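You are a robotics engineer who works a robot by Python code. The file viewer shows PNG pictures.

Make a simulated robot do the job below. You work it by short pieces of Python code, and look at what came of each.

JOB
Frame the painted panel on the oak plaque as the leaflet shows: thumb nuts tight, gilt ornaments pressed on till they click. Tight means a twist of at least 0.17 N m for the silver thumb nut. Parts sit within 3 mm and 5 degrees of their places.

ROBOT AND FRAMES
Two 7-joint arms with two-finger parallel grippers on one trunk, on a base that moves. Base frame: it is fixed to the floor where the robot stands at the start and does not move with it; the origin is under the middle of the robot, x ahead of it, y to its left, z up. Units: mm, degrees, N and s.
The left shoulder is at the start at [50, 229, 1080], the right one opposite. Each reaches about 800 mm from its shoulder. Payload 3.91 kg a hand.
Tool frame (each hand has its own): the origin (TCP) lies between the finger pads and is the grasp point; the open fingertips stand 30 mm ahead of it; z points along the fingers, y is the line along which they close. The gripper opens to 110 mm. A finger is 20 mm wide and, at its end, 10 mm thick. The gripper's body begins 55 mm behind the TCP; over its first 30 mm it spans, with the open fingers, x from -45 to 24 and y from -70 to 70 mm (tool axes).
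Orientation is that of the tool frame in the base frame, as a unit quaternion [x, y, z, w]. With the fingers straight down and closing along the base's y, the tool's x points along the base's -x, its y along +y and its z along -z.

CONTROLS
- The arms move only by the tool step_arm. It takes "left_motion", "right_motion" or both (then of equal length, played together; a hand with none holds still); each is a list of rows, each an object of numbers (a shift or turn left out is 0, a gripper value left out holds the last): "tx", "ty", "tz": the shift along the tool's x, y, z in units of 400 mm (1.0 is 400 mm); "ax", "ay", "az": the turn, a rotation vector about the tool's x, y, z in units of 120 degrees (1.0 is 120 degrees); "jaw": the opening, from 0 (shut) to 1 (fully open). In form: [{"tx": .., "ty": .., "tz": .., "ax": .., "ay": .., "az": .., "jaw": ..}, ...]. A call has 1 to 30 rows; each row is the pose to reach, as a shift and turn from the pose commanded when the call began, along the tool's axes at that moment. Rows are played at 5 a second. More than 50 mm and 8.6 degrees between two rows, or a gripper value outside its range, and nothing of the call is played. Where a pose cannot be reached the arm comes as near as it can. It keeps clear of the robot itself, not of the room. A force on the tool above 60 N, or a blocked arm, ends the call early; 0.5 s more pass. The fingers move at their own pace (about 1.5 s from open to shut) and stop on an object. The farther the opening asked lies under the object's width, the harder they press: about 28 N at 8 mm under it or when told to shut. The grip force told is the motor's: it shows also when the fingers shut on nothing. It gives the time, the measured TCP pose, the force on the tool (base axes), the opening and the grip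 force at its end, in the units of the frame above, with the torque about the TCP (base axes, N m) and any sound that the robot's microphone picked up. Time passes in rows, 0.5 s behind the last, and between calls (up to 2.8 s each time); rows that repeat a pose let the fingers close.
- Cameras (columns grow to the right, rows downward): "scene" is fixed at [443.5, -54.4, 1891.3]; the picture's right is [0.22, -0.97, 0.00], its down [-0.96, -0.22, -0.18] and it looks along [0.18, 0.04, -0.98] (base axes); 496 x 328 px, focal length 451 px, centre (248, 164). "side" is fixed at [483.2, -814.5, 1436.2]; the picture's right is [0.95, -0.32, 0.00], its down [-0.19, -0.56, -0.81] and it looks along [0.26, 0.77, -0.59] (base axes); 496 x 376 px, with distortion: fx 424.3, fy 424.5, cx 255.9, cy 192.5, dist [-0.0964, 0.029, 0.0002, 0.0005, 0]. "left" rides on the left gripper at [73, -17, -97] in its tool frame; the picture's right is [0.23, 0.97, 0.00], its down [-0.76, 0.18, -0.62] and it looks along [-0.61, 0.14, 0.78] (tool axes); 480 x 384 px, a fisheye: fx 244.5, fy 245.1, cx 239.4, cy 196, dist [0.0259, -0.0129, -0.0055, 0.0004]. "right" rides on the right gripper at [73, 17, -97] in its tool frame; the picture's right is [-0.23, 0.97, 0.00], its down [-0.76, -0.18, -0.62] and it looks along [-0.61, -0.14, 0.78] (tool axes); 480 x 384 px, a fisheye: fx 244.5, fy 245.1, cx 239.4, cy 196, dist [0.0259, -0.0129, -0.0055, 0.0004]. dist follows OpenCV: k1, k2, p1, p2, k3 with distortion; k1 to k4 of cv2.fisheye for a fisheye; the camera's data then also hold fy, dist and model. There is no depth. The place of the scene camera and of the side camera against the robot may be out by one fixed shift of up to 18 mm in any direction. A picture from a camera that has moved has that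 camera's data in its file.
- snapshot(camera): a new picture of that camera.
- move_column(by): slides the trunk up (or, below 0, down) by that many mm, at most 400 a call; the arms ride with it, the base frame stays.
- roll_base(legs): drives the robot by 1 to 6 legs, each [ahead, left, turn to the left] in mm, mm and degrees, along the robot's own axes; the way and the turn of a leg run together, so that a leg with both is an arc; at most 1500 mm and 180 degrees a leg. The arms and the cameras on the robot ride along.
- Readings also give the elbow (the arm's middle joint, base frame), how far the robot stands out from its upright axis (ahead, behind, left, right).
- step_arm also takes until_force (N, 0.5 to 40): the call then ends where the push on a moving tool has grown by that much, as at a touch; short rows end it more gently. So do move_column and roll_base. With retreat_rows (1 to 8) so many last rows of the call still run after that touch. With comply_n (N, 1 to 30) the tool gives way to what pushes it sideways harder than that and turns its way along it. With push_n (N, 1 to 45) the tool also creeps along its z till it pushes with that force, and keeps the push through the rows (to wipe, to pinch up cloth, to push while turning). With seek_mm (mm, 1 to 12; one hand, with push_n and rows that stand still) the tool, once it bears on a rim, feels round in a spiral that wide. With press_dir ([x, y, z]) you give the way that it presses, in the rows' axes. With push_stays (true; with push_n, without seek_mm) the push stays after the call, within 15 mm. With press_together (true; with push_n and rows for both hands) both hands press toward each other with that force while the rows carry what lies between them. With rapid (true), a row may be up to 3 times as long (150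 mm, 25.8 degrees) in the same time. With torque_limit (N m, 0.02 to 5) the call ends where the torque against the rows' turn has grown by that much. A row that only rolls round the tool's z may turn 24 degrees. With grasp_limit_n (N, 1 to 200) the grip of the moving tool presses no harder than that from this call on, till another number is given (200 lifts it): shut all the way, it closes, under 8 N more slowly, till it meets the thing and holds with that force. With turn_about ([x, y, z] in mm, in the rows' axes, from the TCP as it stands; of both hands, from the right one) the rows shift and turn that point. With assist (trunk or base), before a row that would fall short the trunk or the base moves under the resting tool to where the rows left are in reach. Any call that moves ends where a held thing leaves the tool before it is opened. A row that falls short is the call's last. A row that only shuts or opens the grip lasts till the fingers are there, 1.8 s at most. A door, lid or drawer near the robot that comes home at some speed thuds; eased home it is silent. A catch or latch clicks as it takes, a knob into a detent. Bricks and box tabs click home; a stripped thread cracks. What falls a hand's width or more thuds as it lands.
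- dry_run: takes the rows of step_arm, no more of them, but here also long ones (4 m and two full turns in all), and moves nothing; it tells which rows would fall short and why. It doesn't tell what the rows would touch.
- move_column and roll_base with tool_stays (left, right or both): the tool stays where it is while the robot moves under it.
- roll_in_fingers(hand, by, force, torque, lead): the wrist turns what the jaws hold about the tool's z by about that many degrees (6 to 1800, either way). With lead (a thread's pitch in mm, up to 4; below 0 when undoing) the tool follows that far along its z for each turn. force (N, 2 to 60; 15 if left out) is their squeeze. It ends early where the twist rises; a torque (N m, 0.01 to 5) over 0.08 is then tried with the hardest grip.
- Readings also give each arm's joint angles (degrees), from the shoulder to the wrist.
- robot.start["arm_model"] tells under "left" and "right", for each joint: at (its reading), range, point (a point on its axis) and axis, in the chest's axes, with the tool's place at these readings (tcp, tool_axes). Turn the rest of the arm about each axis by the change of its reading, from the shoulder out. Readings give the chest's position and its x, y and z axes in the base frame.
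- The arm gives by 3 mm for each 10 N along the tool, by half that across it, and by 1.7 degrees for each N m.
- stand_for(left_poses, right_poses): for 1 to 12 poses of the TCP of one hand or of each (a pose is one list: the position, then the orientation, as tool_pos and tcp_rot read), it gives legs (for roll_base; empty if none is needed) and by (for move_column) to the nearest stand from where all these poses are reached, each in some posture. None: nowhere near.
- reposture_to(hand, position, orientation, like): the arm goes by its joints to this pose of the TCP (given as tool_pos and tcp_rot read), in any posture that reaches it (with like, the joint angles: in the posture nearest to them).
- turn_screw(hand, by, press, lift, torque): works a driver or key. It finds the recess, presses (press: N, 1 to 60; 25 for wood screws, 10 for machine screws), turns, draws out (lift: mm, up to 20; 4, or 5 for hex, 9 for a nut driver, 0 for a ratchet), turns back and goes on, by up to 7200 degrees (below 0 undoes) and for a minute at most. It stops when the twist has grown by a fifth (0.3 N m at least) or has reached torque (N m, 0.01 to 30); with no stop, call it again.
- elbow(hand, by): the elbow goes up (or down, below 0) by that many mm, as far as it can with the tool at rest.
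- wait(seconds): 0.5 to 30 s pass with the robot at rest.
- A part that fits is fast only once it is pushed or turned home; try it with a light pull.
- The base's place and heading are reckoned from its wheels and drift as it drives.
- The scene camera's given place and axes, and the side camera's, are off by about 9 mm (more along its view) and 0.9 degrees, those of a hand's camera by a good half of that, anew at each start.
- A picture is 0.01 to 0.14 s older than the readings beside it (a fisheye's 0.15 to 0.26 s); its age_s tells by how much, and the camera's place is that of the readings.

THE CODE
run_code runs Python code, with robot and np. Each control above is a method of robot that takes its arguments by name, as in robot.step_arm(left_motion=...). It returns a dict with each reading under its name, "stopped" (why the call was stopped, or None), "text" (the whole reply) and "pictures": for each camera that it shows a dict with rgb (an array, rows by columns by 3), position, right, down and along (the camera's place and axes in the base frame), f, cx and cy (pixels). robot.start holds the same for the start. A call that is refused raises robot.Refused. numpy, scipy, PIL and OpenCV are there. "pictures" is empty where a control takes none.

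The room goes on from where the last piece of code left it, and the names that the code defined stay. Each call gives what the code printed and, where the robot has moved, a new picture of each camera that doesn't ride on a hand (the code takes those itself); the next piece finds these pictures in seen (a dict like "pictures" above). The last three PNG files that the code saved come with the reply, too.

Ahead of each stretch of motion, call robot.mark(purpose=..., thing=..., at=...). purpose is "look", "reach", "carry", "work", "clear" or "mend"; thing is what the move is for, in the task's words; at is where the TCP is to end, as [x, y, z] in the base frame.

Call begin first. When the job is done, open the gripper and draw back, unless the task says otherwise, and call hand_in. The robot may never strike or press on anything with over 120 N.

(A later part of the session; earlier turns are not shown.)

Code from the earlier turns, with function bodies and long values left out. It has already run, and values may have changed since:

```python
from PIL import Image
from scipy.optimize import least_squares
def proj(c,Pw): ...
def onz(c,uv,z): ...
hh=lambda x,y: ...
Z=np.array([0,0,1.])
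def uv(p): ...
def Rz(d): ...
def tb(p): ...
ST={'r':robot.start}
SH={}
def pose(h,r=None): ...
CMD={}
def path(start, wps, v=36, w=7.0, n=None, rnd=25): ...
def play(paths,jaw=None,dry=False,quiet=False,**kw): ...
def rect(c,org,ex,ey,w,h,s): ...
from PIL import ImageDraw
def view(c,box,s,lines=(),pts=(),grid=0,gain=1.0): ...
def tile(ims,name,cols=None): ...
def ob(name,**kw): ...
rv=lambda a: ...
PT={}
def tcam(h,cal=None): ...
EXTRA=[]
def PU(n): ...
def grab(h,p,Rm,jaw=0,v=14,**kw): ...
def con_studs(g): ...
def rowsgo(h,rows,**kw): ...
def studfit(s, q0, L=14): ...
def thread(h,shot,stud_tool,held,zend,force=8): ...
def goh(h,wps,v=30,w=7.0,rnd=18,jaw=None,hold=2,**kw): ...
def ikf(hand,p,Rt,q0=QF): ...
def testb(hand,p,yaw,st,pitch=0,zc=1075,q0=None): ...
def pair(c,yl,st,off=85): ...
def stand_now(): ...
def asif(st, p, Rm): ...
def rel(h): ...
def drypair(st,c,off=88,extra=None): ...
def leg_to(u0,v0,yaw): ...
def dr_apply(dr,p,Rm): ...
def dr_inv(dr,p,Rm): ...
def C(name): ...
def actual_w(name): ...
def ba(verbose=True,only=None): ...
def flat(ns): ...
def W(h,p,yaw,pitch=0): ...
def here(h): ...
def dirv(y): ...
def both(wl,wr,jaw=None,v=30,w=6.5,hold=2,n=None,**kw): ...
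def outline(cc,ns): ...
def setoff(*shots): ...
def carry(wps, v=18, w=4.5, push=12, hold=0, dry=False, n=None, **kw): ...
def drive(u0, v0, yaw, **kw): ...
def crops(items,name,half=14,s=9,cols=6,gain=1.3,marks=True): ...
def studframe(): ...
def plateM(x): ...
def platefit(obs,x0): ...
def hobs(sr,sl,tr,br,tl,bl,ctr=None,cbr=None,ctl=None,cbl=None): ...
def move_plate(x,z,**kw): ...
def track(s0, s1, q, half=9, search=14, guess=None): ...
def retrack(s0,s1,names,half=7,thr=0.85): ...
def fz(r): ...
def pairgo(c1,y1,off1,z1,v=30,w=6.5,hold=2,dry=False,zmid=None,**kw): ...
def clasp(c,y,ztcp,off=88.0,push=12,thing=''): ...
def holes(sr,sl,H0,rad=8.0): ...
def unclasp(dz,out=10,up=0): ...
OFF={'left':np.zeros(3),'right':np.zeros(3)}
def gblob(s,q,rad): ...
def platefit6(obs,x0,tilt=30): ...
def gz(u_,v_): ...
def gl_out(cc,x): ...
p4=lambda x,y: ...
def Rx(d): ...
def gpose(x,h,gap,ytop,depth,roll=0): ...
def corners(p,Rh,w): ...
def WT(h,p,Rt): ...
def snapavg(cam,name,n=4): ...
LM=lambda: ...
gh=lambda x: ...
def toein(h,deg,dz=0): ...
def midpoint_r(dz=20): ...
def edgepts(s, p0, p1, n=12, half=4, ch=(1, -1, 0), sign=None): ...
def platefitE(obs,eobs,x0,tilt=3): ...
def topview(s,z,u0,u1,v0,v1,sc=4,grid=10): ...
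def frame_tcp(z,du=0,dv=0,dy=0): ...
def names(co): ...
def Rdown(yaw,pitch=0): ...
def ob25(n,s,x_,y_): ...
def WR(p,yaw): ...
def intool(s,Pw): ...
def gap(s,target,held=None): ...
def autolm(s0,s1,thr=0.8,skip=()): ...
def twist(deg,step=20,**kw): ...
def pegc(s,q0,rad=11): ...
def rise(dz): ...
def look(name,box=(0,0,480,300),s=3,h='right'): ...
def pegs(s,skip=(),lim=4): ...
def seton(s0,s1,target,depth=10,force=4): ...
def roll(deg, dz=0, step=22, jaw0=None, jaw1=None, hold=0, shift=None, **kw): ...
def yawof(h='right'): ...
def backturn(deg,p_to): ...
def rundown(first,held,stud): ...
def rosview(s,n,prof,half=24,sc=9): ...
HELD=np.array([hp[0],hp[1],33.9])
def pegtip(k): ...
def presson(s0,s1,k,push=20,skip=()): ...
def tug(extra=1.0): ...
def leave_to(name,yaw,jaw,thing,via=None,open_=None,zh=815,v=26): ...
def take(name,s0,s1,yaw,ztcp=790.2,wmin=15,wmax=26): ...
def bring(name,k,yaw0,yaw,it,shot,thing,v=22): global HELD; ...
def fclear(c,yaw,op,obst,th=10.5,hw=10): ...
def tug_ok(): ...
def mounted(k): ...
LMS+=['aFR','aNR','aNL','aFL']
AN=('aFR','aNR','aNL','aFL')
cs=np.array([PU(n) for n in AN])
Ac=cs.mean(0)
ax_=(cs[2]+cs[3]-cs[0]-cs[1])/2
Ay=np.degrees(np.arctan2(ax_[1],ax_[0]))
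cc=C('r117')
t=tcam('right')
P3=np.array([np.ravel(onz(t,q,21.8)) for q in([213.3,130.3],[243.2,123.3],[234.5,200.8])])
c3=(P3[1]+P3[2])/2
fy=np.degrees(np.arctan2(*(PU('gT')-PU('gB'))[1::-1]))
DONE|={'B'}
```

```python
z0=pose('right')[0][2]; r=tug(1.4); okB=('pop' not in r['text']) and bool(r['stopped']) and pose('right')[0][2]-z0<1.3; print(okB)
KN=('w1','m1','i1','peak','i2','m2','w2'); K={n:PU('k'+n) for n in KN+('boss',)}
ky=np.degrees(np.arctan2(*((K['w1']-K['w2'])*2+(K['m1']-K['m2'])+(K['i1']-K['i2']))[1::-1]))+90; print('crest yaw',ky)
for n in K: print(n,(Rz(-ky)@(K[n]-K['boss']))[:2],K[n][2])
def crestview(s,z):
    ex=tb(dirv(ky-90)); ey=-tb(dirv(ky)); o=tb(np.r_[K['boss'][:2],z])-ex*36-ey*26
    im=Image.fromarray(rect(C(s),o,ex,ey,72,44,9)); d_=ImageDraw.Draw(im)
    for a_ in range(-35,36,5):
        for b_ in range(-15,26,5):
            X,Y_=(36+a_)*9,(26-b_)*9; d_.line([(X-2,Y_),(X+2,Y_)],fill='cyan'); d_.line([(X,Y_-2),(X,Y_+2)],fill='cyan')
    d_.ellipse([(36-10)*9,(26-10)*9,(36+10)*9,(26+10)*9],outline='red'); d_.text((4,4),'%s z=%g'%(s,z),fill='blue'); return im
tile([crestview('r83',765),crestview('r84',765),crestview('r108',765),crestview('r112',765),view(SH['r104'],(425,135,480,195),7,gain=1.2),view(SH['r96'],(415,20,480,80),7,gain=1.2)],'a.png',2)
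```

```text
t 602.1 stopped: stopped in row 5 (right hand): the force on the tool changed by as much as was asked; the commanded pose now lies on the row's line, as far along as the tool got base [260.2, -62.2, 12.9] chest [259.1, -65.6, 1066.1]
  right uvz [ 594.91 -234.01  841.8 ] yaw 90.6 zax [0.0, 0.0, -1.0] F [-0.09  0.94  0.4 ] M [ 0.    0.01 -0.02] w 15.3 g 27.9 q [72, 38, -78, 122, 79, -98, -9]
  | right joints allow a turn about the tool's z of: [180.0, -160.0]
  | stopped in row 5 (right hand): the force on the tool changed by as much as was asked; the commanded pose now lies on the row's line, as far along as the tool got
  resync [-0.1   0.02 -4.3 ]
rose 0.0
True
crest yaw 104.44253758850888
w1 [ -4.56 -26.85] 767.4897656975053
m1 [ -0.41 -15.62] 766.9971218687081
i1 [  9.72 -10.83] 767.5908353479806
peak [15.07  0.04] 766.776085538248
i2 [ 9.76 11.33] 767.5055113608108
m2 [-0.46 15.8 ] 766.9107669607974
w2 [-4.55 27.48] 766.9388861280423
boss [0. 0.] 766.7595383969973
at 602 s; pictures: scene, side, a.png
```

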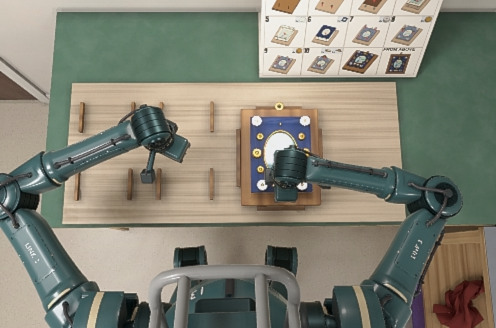

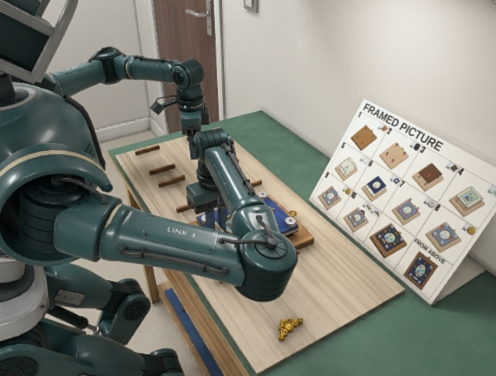

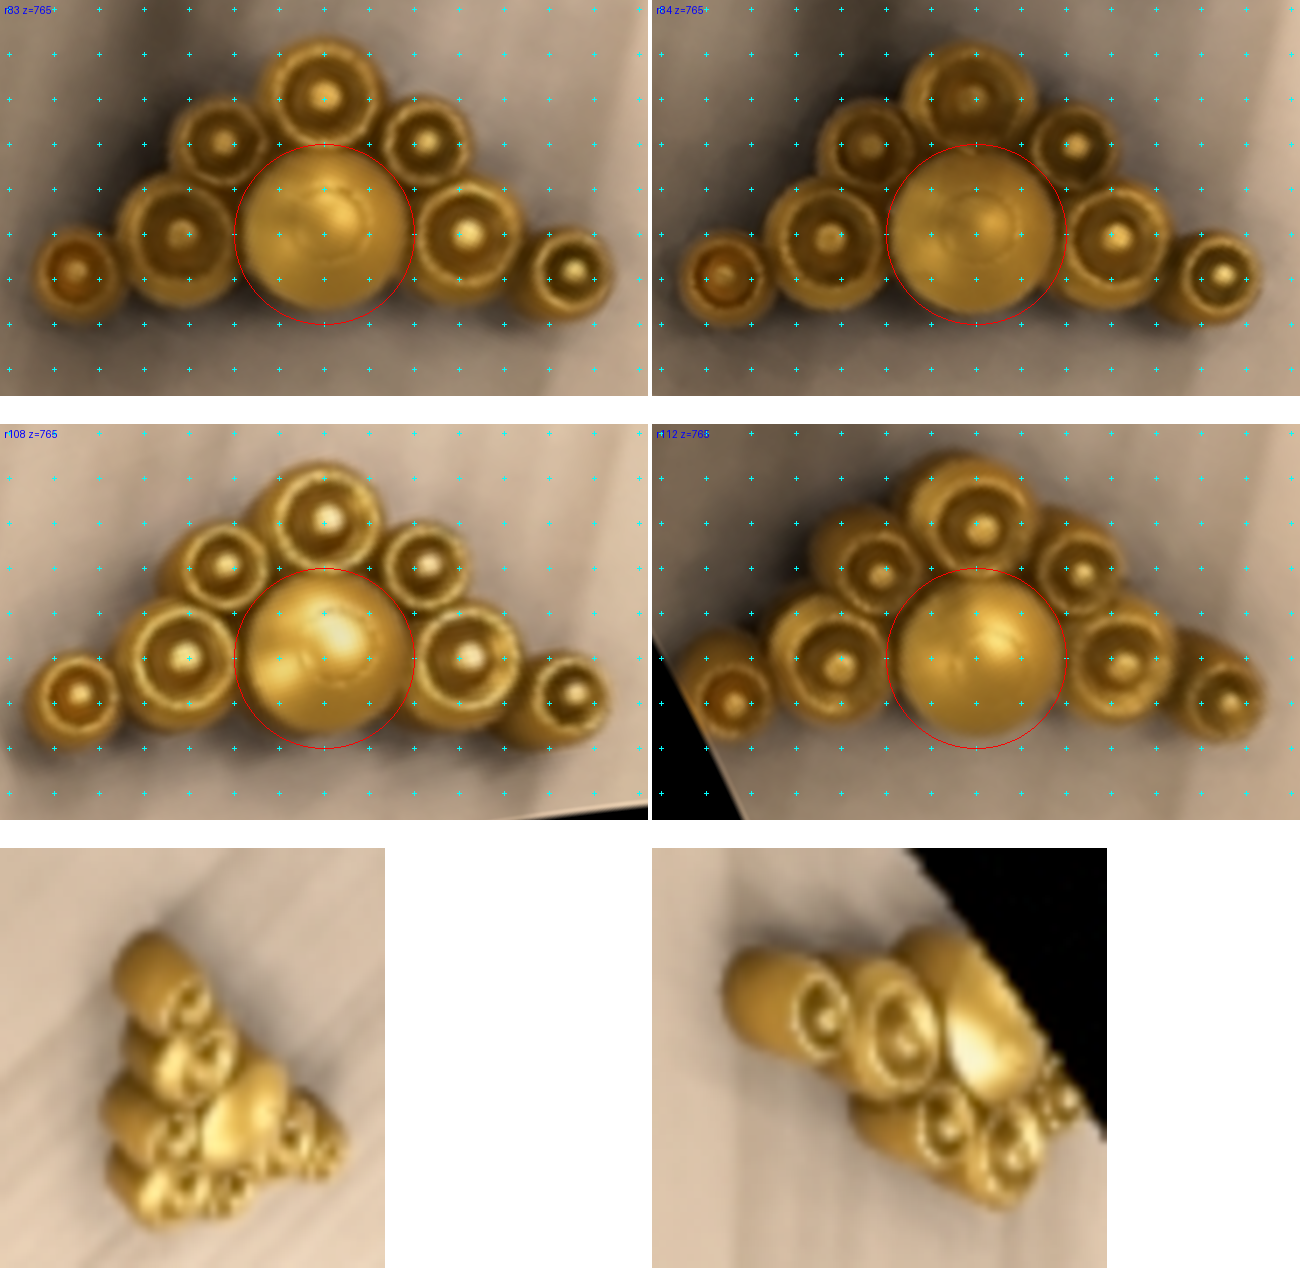

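```python
assert okB; LMS.remove('gB')
Kc=K['boss']+Rz(ky)@np.array([0.2,0.2,0]); Kg=Kc+dirv(ky)*6.7; print(Kc,Kg)
rr=play({'right':[WR([605,-460,866],170),WR([Kg[0],Kg[1],815],ky+90),WR([Kg[0],Kg[1],790],ky+90)]},dry=True)
if 'every row' in rr['text']:
    r=leave_to(Kg,ky+90,43,'gilt crest',open_=23); look('r120')
```

```text
[ 610.05 -503.94  766.76] [ 608.38 -497.45  766.76]
every row is in reach
t 602.6 stopped: None base [260.2, -62.3, 12.9] chest [259.2, -65.6, 1066.1]
  right uvz [ 595.01 -234.04  841.9 ] yaw 90.6 zax [0.0, 0.0, -1.0] F [-0.12 -0.08  0.2 ] M [-0.05 -0.02  0.02] w 23.4 g 0.2 q [72, 38, -78, 122, 79, -98, -9]
  | right joints allow a turn about the tool's z of: [180.0, -160.0]
  meas-cmd [ 0.1  -0.02  0.1 ]
t 607.3 stopped: None base [260.2, -62.3, 12.9] chest [259.2, -65.6, 1066.1]
  right uvz [ 608.34 -498.74  812.9 ] yaw -166.0 zax [-0.004, 0.002, -1.0] F [1.13 0.46 0.3 ] M [ 0.    0.02 -0.03] w 43.5 g 0.1 q [64, 81, -74, 116, 83, -83, -160]
  | right joints allow a turn about the tool's z of: [330.0, -10.0]
  meas-cmd [ 0.39 -0.47 -1.9 ]
   r120 camTCP-reading [-0.75  0.65 -0.5 ]
at 607 s; pictures: scene, side, a.png
```

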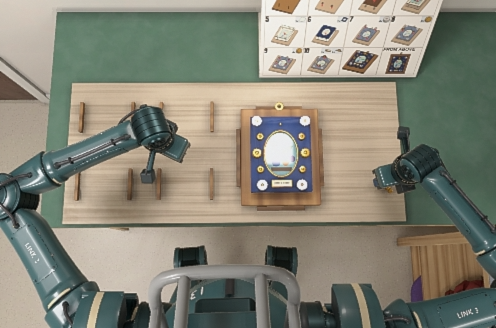

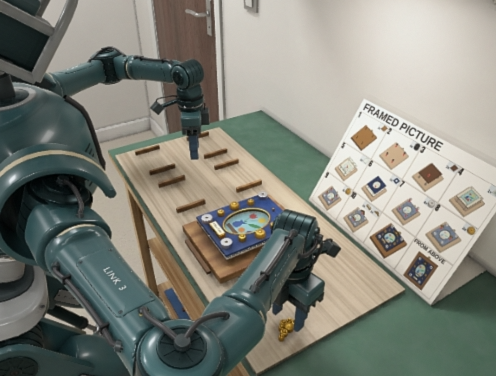

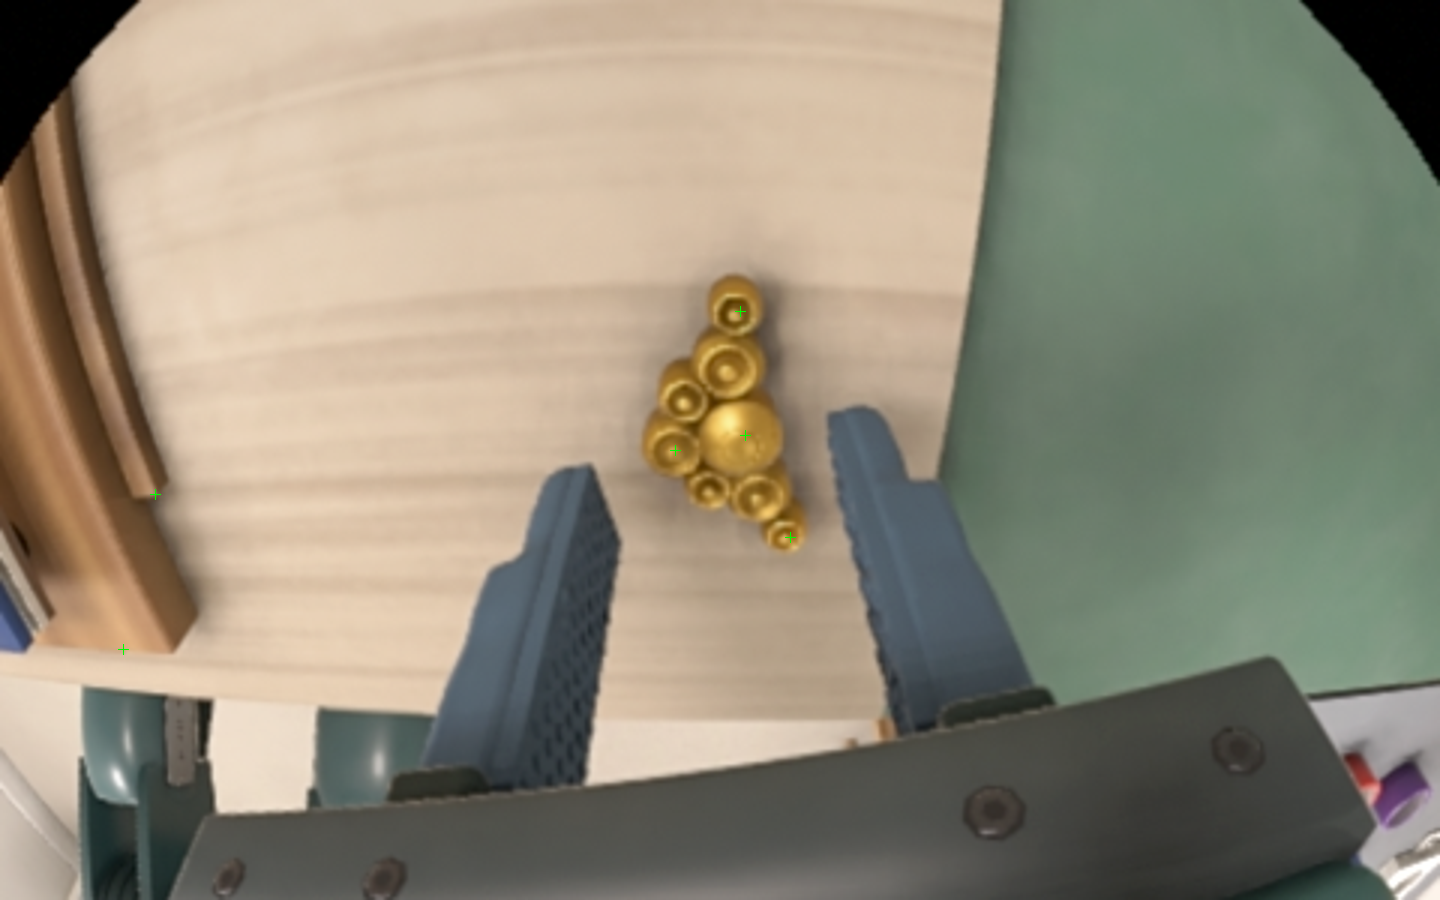

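```python
for n,xy in dict(kw1=(735,315),km1=(727,371),ki1=(683,402),kpeak=(673,452),ki2=(708,492),km2=(757,499),kw2=(785,538),cRn=(152,496)).items(): ob(n,r120=xy)
sg=ba(verbose=False); setoff('r120')
K={n:PU('k'+n) for n in KN+('boss',)}; Kc=K['boss']+Rz(ky)@np.array([0.2,0.2,0]); Kg=Kc+dirv(ky)*6.7; print(intool('r120',tb(Kg)))
r=grab('right',*WR([Kg[0],Kg[1],791.0],ky+90),jaw=0,v=7,grasp_limit_n=200)
snapavg('right','r121')
cc=C('r121'); view(SH['r121'],(195,95,285,215),8,[],[proj(cc,PT['k'+n])[0] for n in KN],grid=5).save('b.png')
```

```text
right OFF [-0.53  0.91  2.27] true [ 608.53 -499.25  812.53] yaw -165.51 zax [-0.003, 0.002, -1.0]
[ 0.39 -1.74 45.81]
t 609.3 stopped: None base [260.2, -62.3, 12.9] chest [259.1, -65.6, 1066.1]
  right uvz [ 607.7  -497.47  793.2 ] yaw -166.0 zax [0.006, 0.002, -1.0] F [-0.26  0.67  0.2 ] M [0.01 0.01 0.  ] w 29.2 g 28.0 q [62, 80, -75, 115, 80, -80, -159]
  | right joints allow a turn about the tool's z of: [330.0, -10.0]
  meas-cmd [-0.07 -1.08 -0.07]
   r121 camTCP-reading [ 0.76  1.67 -0.25]
at 609 s; pictures: scene, side, b.png
```

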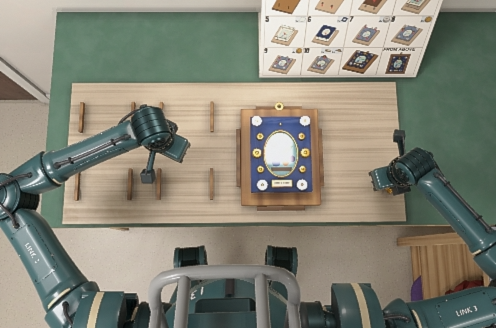

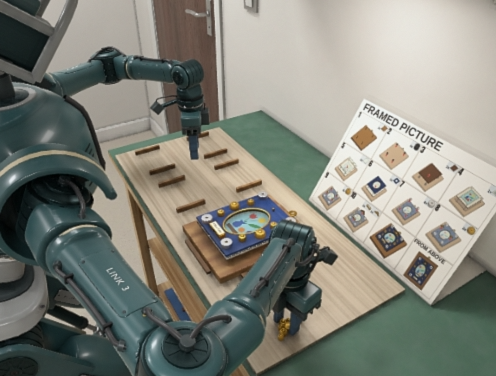

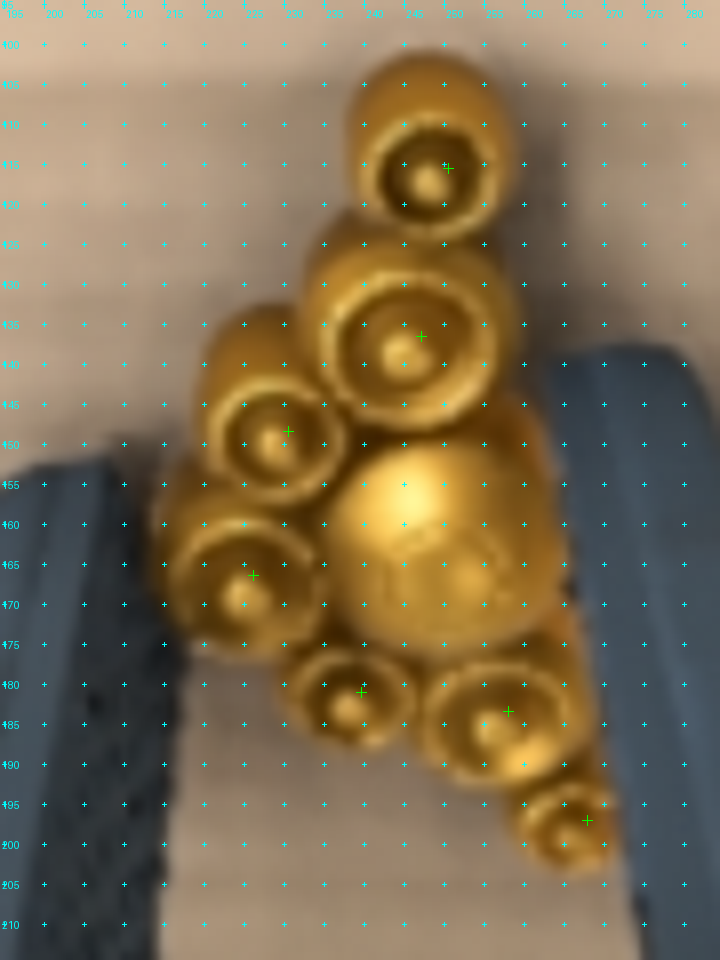

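```python
KM={n:Rz(-ky)@(K[n]-Kc)*[1,1,0]+[0,0,K[n][2]-757.6] for n in KN}
KQ=dict(w1=(248.0,117.1),m1=(245.0,139.0),i1=(228.7,150.0),peak=(225.1,168.9),i2=(237.8,182.8),m2=(256.0,185.6),w2=(265.8,198.7))
def crestfit(KQ):
    t=tcam('right'); M0=np.array([[0,-1,0],[-1,0,0],[0,0,-1.]])
    f=lambda x_:np.r_[(proj(t,[x_[:3]+rv(np.radians(x_[3:]))@M0@KM[n] for n in KQ])-np.array(list(KQ.values()))).ravel()/0.4,x_[3]/2,x_[4]/2,(x_[2]-34.8)/1.0]
    s_=least_squares(f,[0,6.7,34.8,0,0,0]); print('crest in tool',s_.x,'rms',np.sqrt((s_.fun**2).mean()).round(2)); return s_.x
kx=crestfit(KQ)
for n in('kboss','kw1','kw2','kpeak'): LMS.remove(n)
HELD=kx[:3].copy(); yawT=90.8+kx[5]; sp=uv(pegtip('T')); OFF['right']=tb([-0.6,-0.8,0.5]); e_=uv(WR([0,0,0],yawT)[1]@HELD); zt=sp[2]+HELD[2]; print(yawT,e_)
robot.mark(purpose='carry',thing='gilt crest',at=WR([sp[0]-e_[0],sp[1]-e_[1],zt-9.3],yawT)[0].tolist())
y0=ky+90
wps=[WR([Kg[0],Kg[1],828],y0),WR([640,-435,zt+18],y0-25),WR([sp[0]-e_[0]-4,sp[1]-e_[1]-12,zt+18],yawT),WR([sp[0]-e_[0],sp[1]-e_[1],zt+4.5],yawT)]
r=goh('right',wps,v=22,w=6.8,rnd=14,hold=3); look('r122')
```

```text
crest in tool [-1.28  5.99 35.57  0.56 -1.12 -0.03] rms 0.87
90.76533560993757 [ -5.96   1.28 -35.58]
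t 614.8 stopped: None base [260.2, -62.3, 12.9] chest [259.2, -65.6, 1066.5]
  right uvz [ 752.18 -237.06  856.8 ] yaw 90.5 zax [0.0, 0.0, -1.0] F [-0.58 -0.28 -0.7 ] M [ 0.02  0.04 -0.02] w 29.2 g 28.0 q [77, 27, -75, 85, 78, -98, -35]
  | right joints allow a turn about the tool's z of: [210.0, -130.0]
  meas-cmd [ 1.88  0.15 -0.87]
   r122 camTCP-reading [-0.4  -0.57 -0.1 ]
at 615 s; pictures: scene, side, a.png
```

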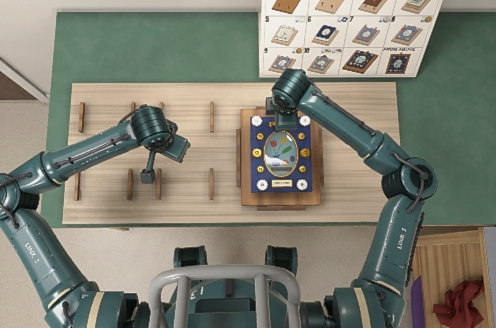

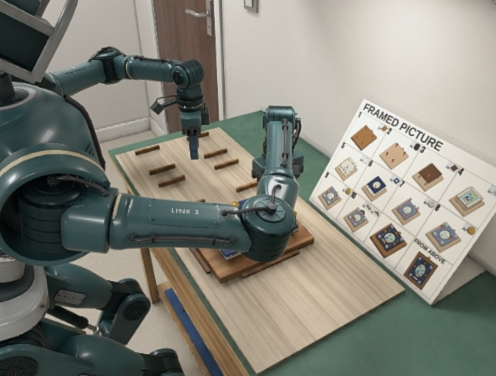

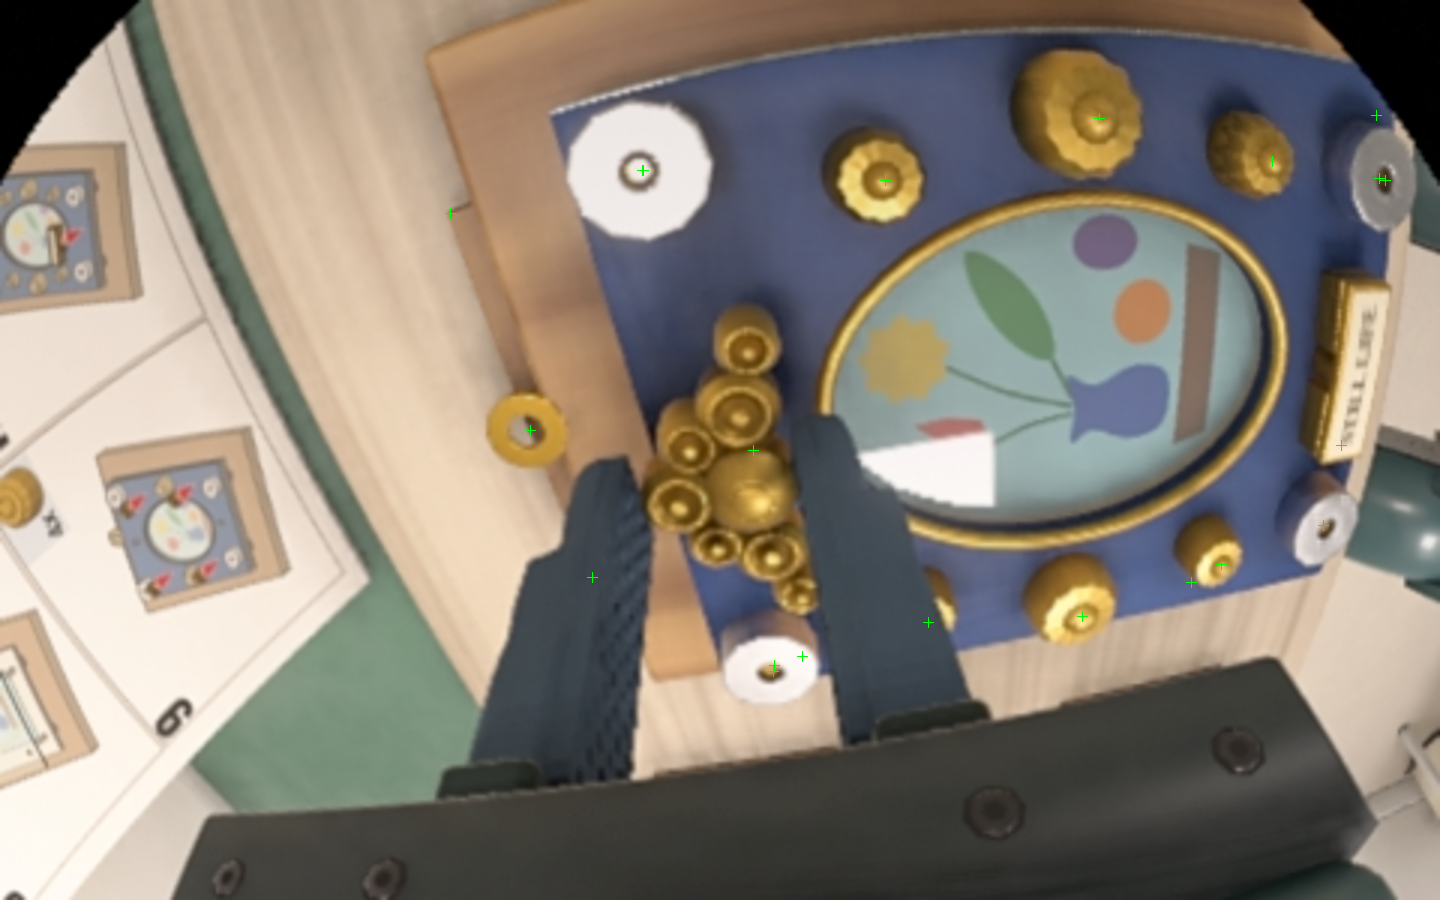

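```python
DONE|={'T'}
for n,xy in dict(NFR=(639,171),rTR=(882,179),rR=(1097,117),rBR=(1271,162),NNR=(1384,180),rBL=(1220,567),rL=(1081,619),NFL=(770,671),ring=(527,430),cFr=(448,213)).items(): ob(n,r122=xy)
sg=ba(verbose=False); setoff('r122')
KQ2={n:hh(*q) for n,q in dict(w1=(747,352),m1=(738,418),i1=(689,451),peak=(678,506),i2=(716,549),m2=(771,557),w2=(800,596)).items()}
kx2=crestfit(KQ2); HELD=(kx[:3]+kx2[:3])/2
print(HELD,uv(gap('r122',pegtip('T'))))
robot.mark(purpose='work',thing='gilt crest',at=(pose('right')[0]-13*Z).tolist())
r=presson('r122','r123','T')
```

```text
right OFF [-1.03 -0.13  1.09] true [ 749.47 -236.13  856.58] yaw 91.07 zax [0.001, -0.0, -1.0]
crest in tool [-1.05  6.36 35.59  0.13 -0.62 -0.03] rms 0.82
[-1.17  6.17 35.58] [-0.22  0.89 -3.9 ]
t 615.8 stopped: None base [260.2, -62.3, 12.9] chest [259.2, -65.6, 1066.5]
  right uvz [ 749.66 -238.24  854.8 ] yaw 90.5 zax [0.001, -0.002, -1.0] F [-0.44  0.31  0.2 ] M [ 0.01 -0.02  0.  ] w 29.2 g 28.0 q [77, 27, -75, 86, 77, -98, -34]
  | right joints allow a turn about the tool's z of: [210.0, -130.0]
  meas-cmd [-0.42 -1.92  1.33]
t 619.7 stopped: stopped in row 3 (right hand): it sank and bears again, or is held from two sides; the commanded pose is now the measured one base [260.1, -62.3, 12.9] chest [258.7, -65.6, 1066.2]
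  right uvz [ 750.31 -234.9   843.4 ] yaw 90.6 zax [0.012, 0.002, -1.0] F [-3.5  -0.95  2.6 ] M [-0.01 -0.02 -0.05] w 29.2 g 28.5 q [76, 27, -75, 85, 76, -97, -35]
  | right joints allow a turn about the tool's z of: [210.0, -130.0]
  | the right tool went since the first touch: [0.5, 1.6, -7.9]
  | heard: snap
  | stopped in row 3 (right hand): it sank and bears again, or is held from two sides; the commanded pose is now the measured one
   r123 camTCP-reading [ 0.92 -0.36 -0.69]
r123 9 pts, max res 0.41
right OFF [-0.43  0.71  0.31] true [ 748.87 -234.66  843.09] yaw 91.06 zax [0.012, 0.002, -1.0]
gap [-0.01 -0.66  9.67]
at 620 s; pictures: scene, side, a.png
```

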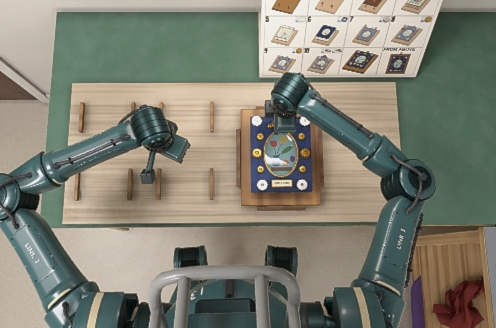

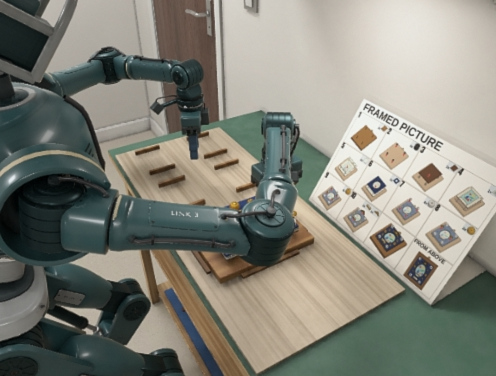

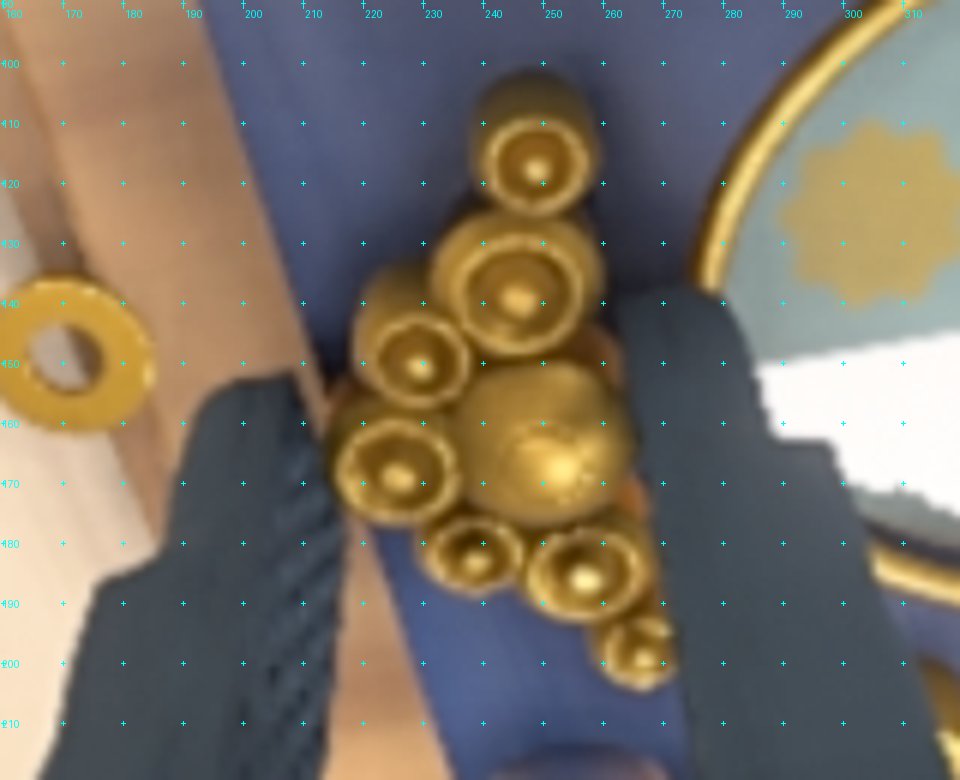

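```python
okT=tug_ok(); print(okT)
if okT:
    pa,Ra=CMD['right']; OFF['right']=np.zeros(3); wb=WR([665,-345,950],90)
    robot.mark(purpose='clear',thing='gilt crest',at=wb[0].tolist())
    r=rowsgo('right',[(pa,Ra,38)])
    pl=path(CMD['right'],[(pa+Z*40,Ra),wb],v=24,rnd=16); pl+=[pl[-1]]*2
    r=rowsgo('right',[(a_,b_,38 if i<3 else 110) for i,(a_,b_) in enumerate(pl)])
    LMS.remove('gT'); look('r124')
```

```text
t 622.0 stopped: stopped in row 9 (right hand): the force on the tool changed by as much as was asked; the commanded pose now lies on the row's line, as far along as the tool got base [260.2, -62.3, 12.9] chest [259.2, -65.5, 1066.5]
  right uvz [ 750.29 -235.    843.4 ] yaw 90.5 zax [0.012, 0.004, -1.0] F [-0.62  0.45  0.  ] M [ 0.04 -0.02  0.01] w 29.2 g 27.9 q [76, 27, -75, 86, 76, -97, -34]
  | right joints allow a turn about the tool's z of: [210.0, -130.0]
  | stopped in row 9 (right hand): the force on the tool changed by as much as was asked; the commanded pose now lies on the row's line, as far along as the tool got
  resync [-0.02 -0.1  -4.3 ]
rose 0.0
True
t 622.5 stopped: None base [260.2, -62.3, 12.9] chest [259.2, -65.6, 1066.5]
  right uvz [ 750.39 -235.02  843.5 ] yaw 90.5 zax [0.012, 0.004, -1.0] F [0.12 0.08 0.  ] M [ 0.02 -0.   -0.03] w 38.2 g 0.2 q [76, 27, -75, 86, 76, -97, -34]
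  | right joints allow a turn about the tool's z of: [210.0, -130.0]
  meas-cmd [ 0.1  -0.02  0.1 ]
t 625.4 stopped: None base [260.2, -62.2, 12.9] chest [259.5, -66.1, 1062.0]
  right uvz [ 668.27 -347.42  950.5 ] yaw 90.1 zax [0.001, 0.006, -1.0] F [-0.26 -0.25 -0.2 ] M [0.02 0.03 0.01] w 109.5 g 0.0 q [89, 52, -74, 109, 95, -104, -32]
  | right joints allow a turn about the tool's z of: [200.0, -140.0]
  meas-cmd [ 2.2  -2.09  0.5 ]
   r124 camTCP-reading [ 0.02  1.84 -0.58]
at 625 s; pictures: scene, side, a.png
```

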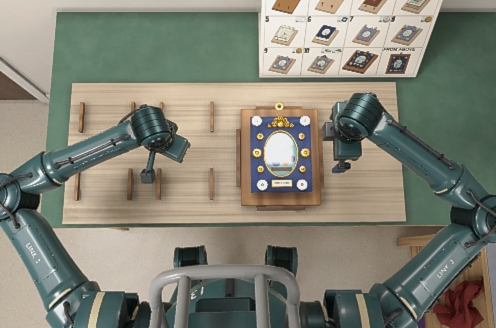

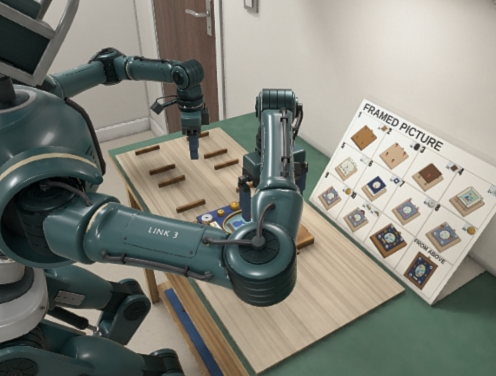

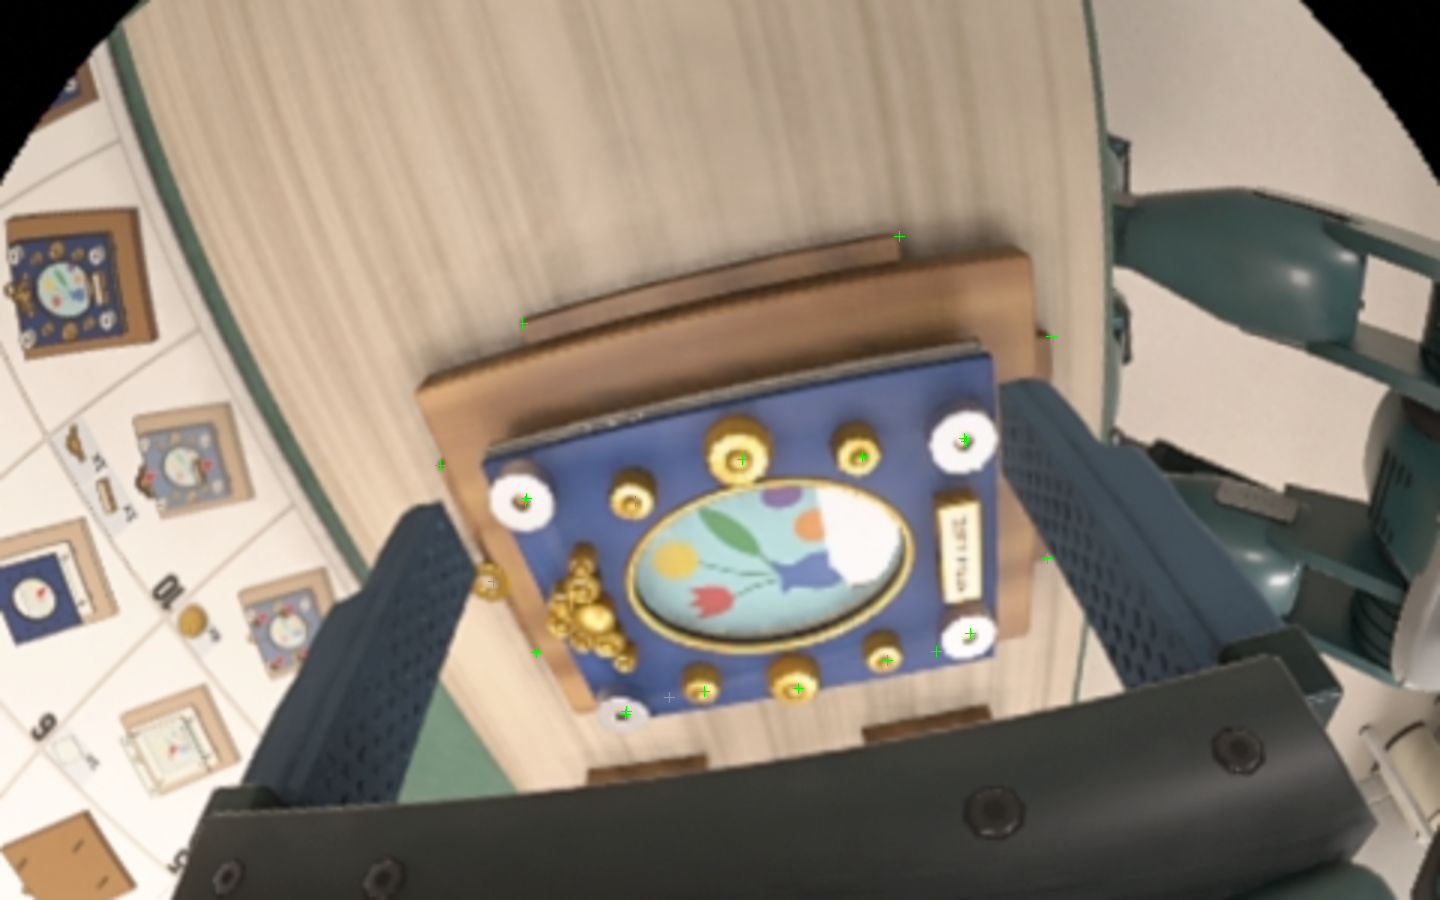

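```python
for n,xy in dict(NFR=(522,502),NNR=(963,441),NFL=(623,715),rTR=(632,502),rR=(739,460),rBR=(859,458),rBL=(884,661),rL=(795,690),rTL=(701,691),cRf=(522,323),cRn=(898,237)).items(): ob(n,r124=xy)
sg=ba(verbose=False); c_,y_,_=studframe(); cc=C('r124')
def fc(q,z): return (Rz(-y_)@(uv(np.ravel(onz(cc,hh(*q),z)))-c_))[:2]
w1,w2=fc((583,563),817.4),fc((625,663),817.4); print('crest wings',w1,w2,'angle',np.degrees(np.arctan2(w1[0]-w2[0],w2[1]-w1[1])))
n1,n2,n3,n4=[fc(q,819.2) for q in((937,506),(979,499),(981,600),(943,604))]; e=(n3+n4-n1-n2)/2; print('name plate centre',(n1+n2+n3+n4)/4,'angle',np.degrees(np.arctan2(-e[0],e[1])))
cf=np.mean([PU('g'+k) for k in('TL','TR','BL','BR','L','R')],0); print('frame centre off studs',(Rz(-y_)@(cf-c_))[:2])
print('nut tops',[PU(n)[2].round(1) for n in('NFR','NFL','NNR')],'rosette beads',[PU('r'+k)[2].round(1) for k in('L','R','TL','TR','BL','BR')])
snapavg('scene','scE'); snapavg('left','lE')
tile([topview('r124',817,545,820,-350,-125,3),view(SH['scE'],(230,95,335,220),6.6),view(SH['lE'],(0,50,150,270),3.7,gain=1.2)],'a.png',3)
print(ST['r']['left_gripper_width'],ST['r']['right_gripper_width'])
```

```text
crest wings [ 67.58 -27.43] [68.43 28.1 ] angle -0.8753158382998837
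name plate centre [-76.39   1.32] angle 0.4324606497234903
frame centre off studs [-0.75  0.68]
nut tops [np.float64(818.1), np.float64(818.2), np.float64(818.1)] rosette beads [np.float64(819.3), np.float64(819.4), np.float64(819.2), np.float64(819.1), np.float64(819.4), np.float64(819.2)]
   lE camTCP-reading [-1.   -1.25 -1.06]
50.1 109.5
at 625 s; pictures: none, as the robot has not moved
```

```python
tile([topview('r124',817,545,820,-350,-125,3),view(SH['scE'],(230,95,335,220),6.6)],'c.png',2)
```

```text
at 625 s; pictures: c.png
```

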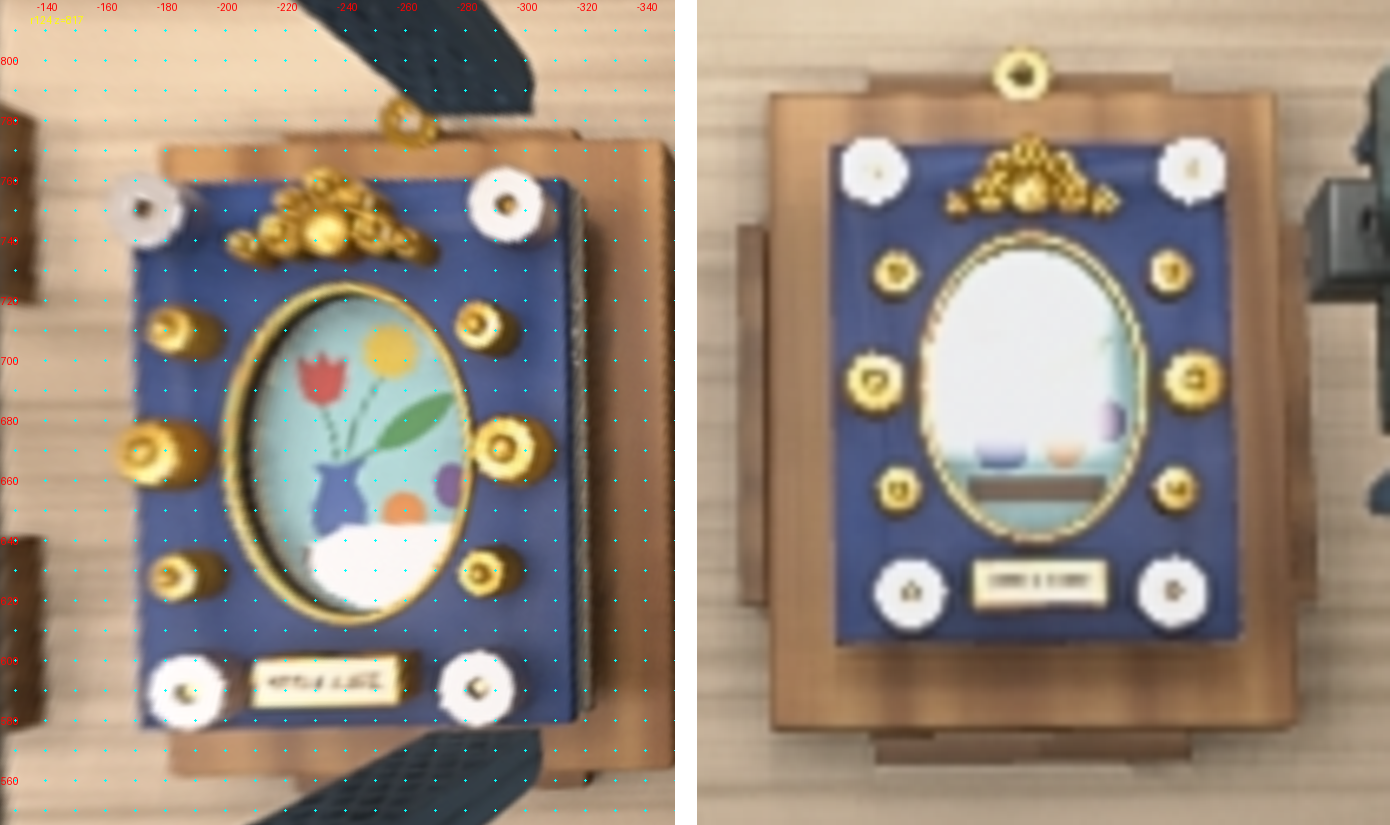

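Request:
hand_in()

```text
Handed in.
```

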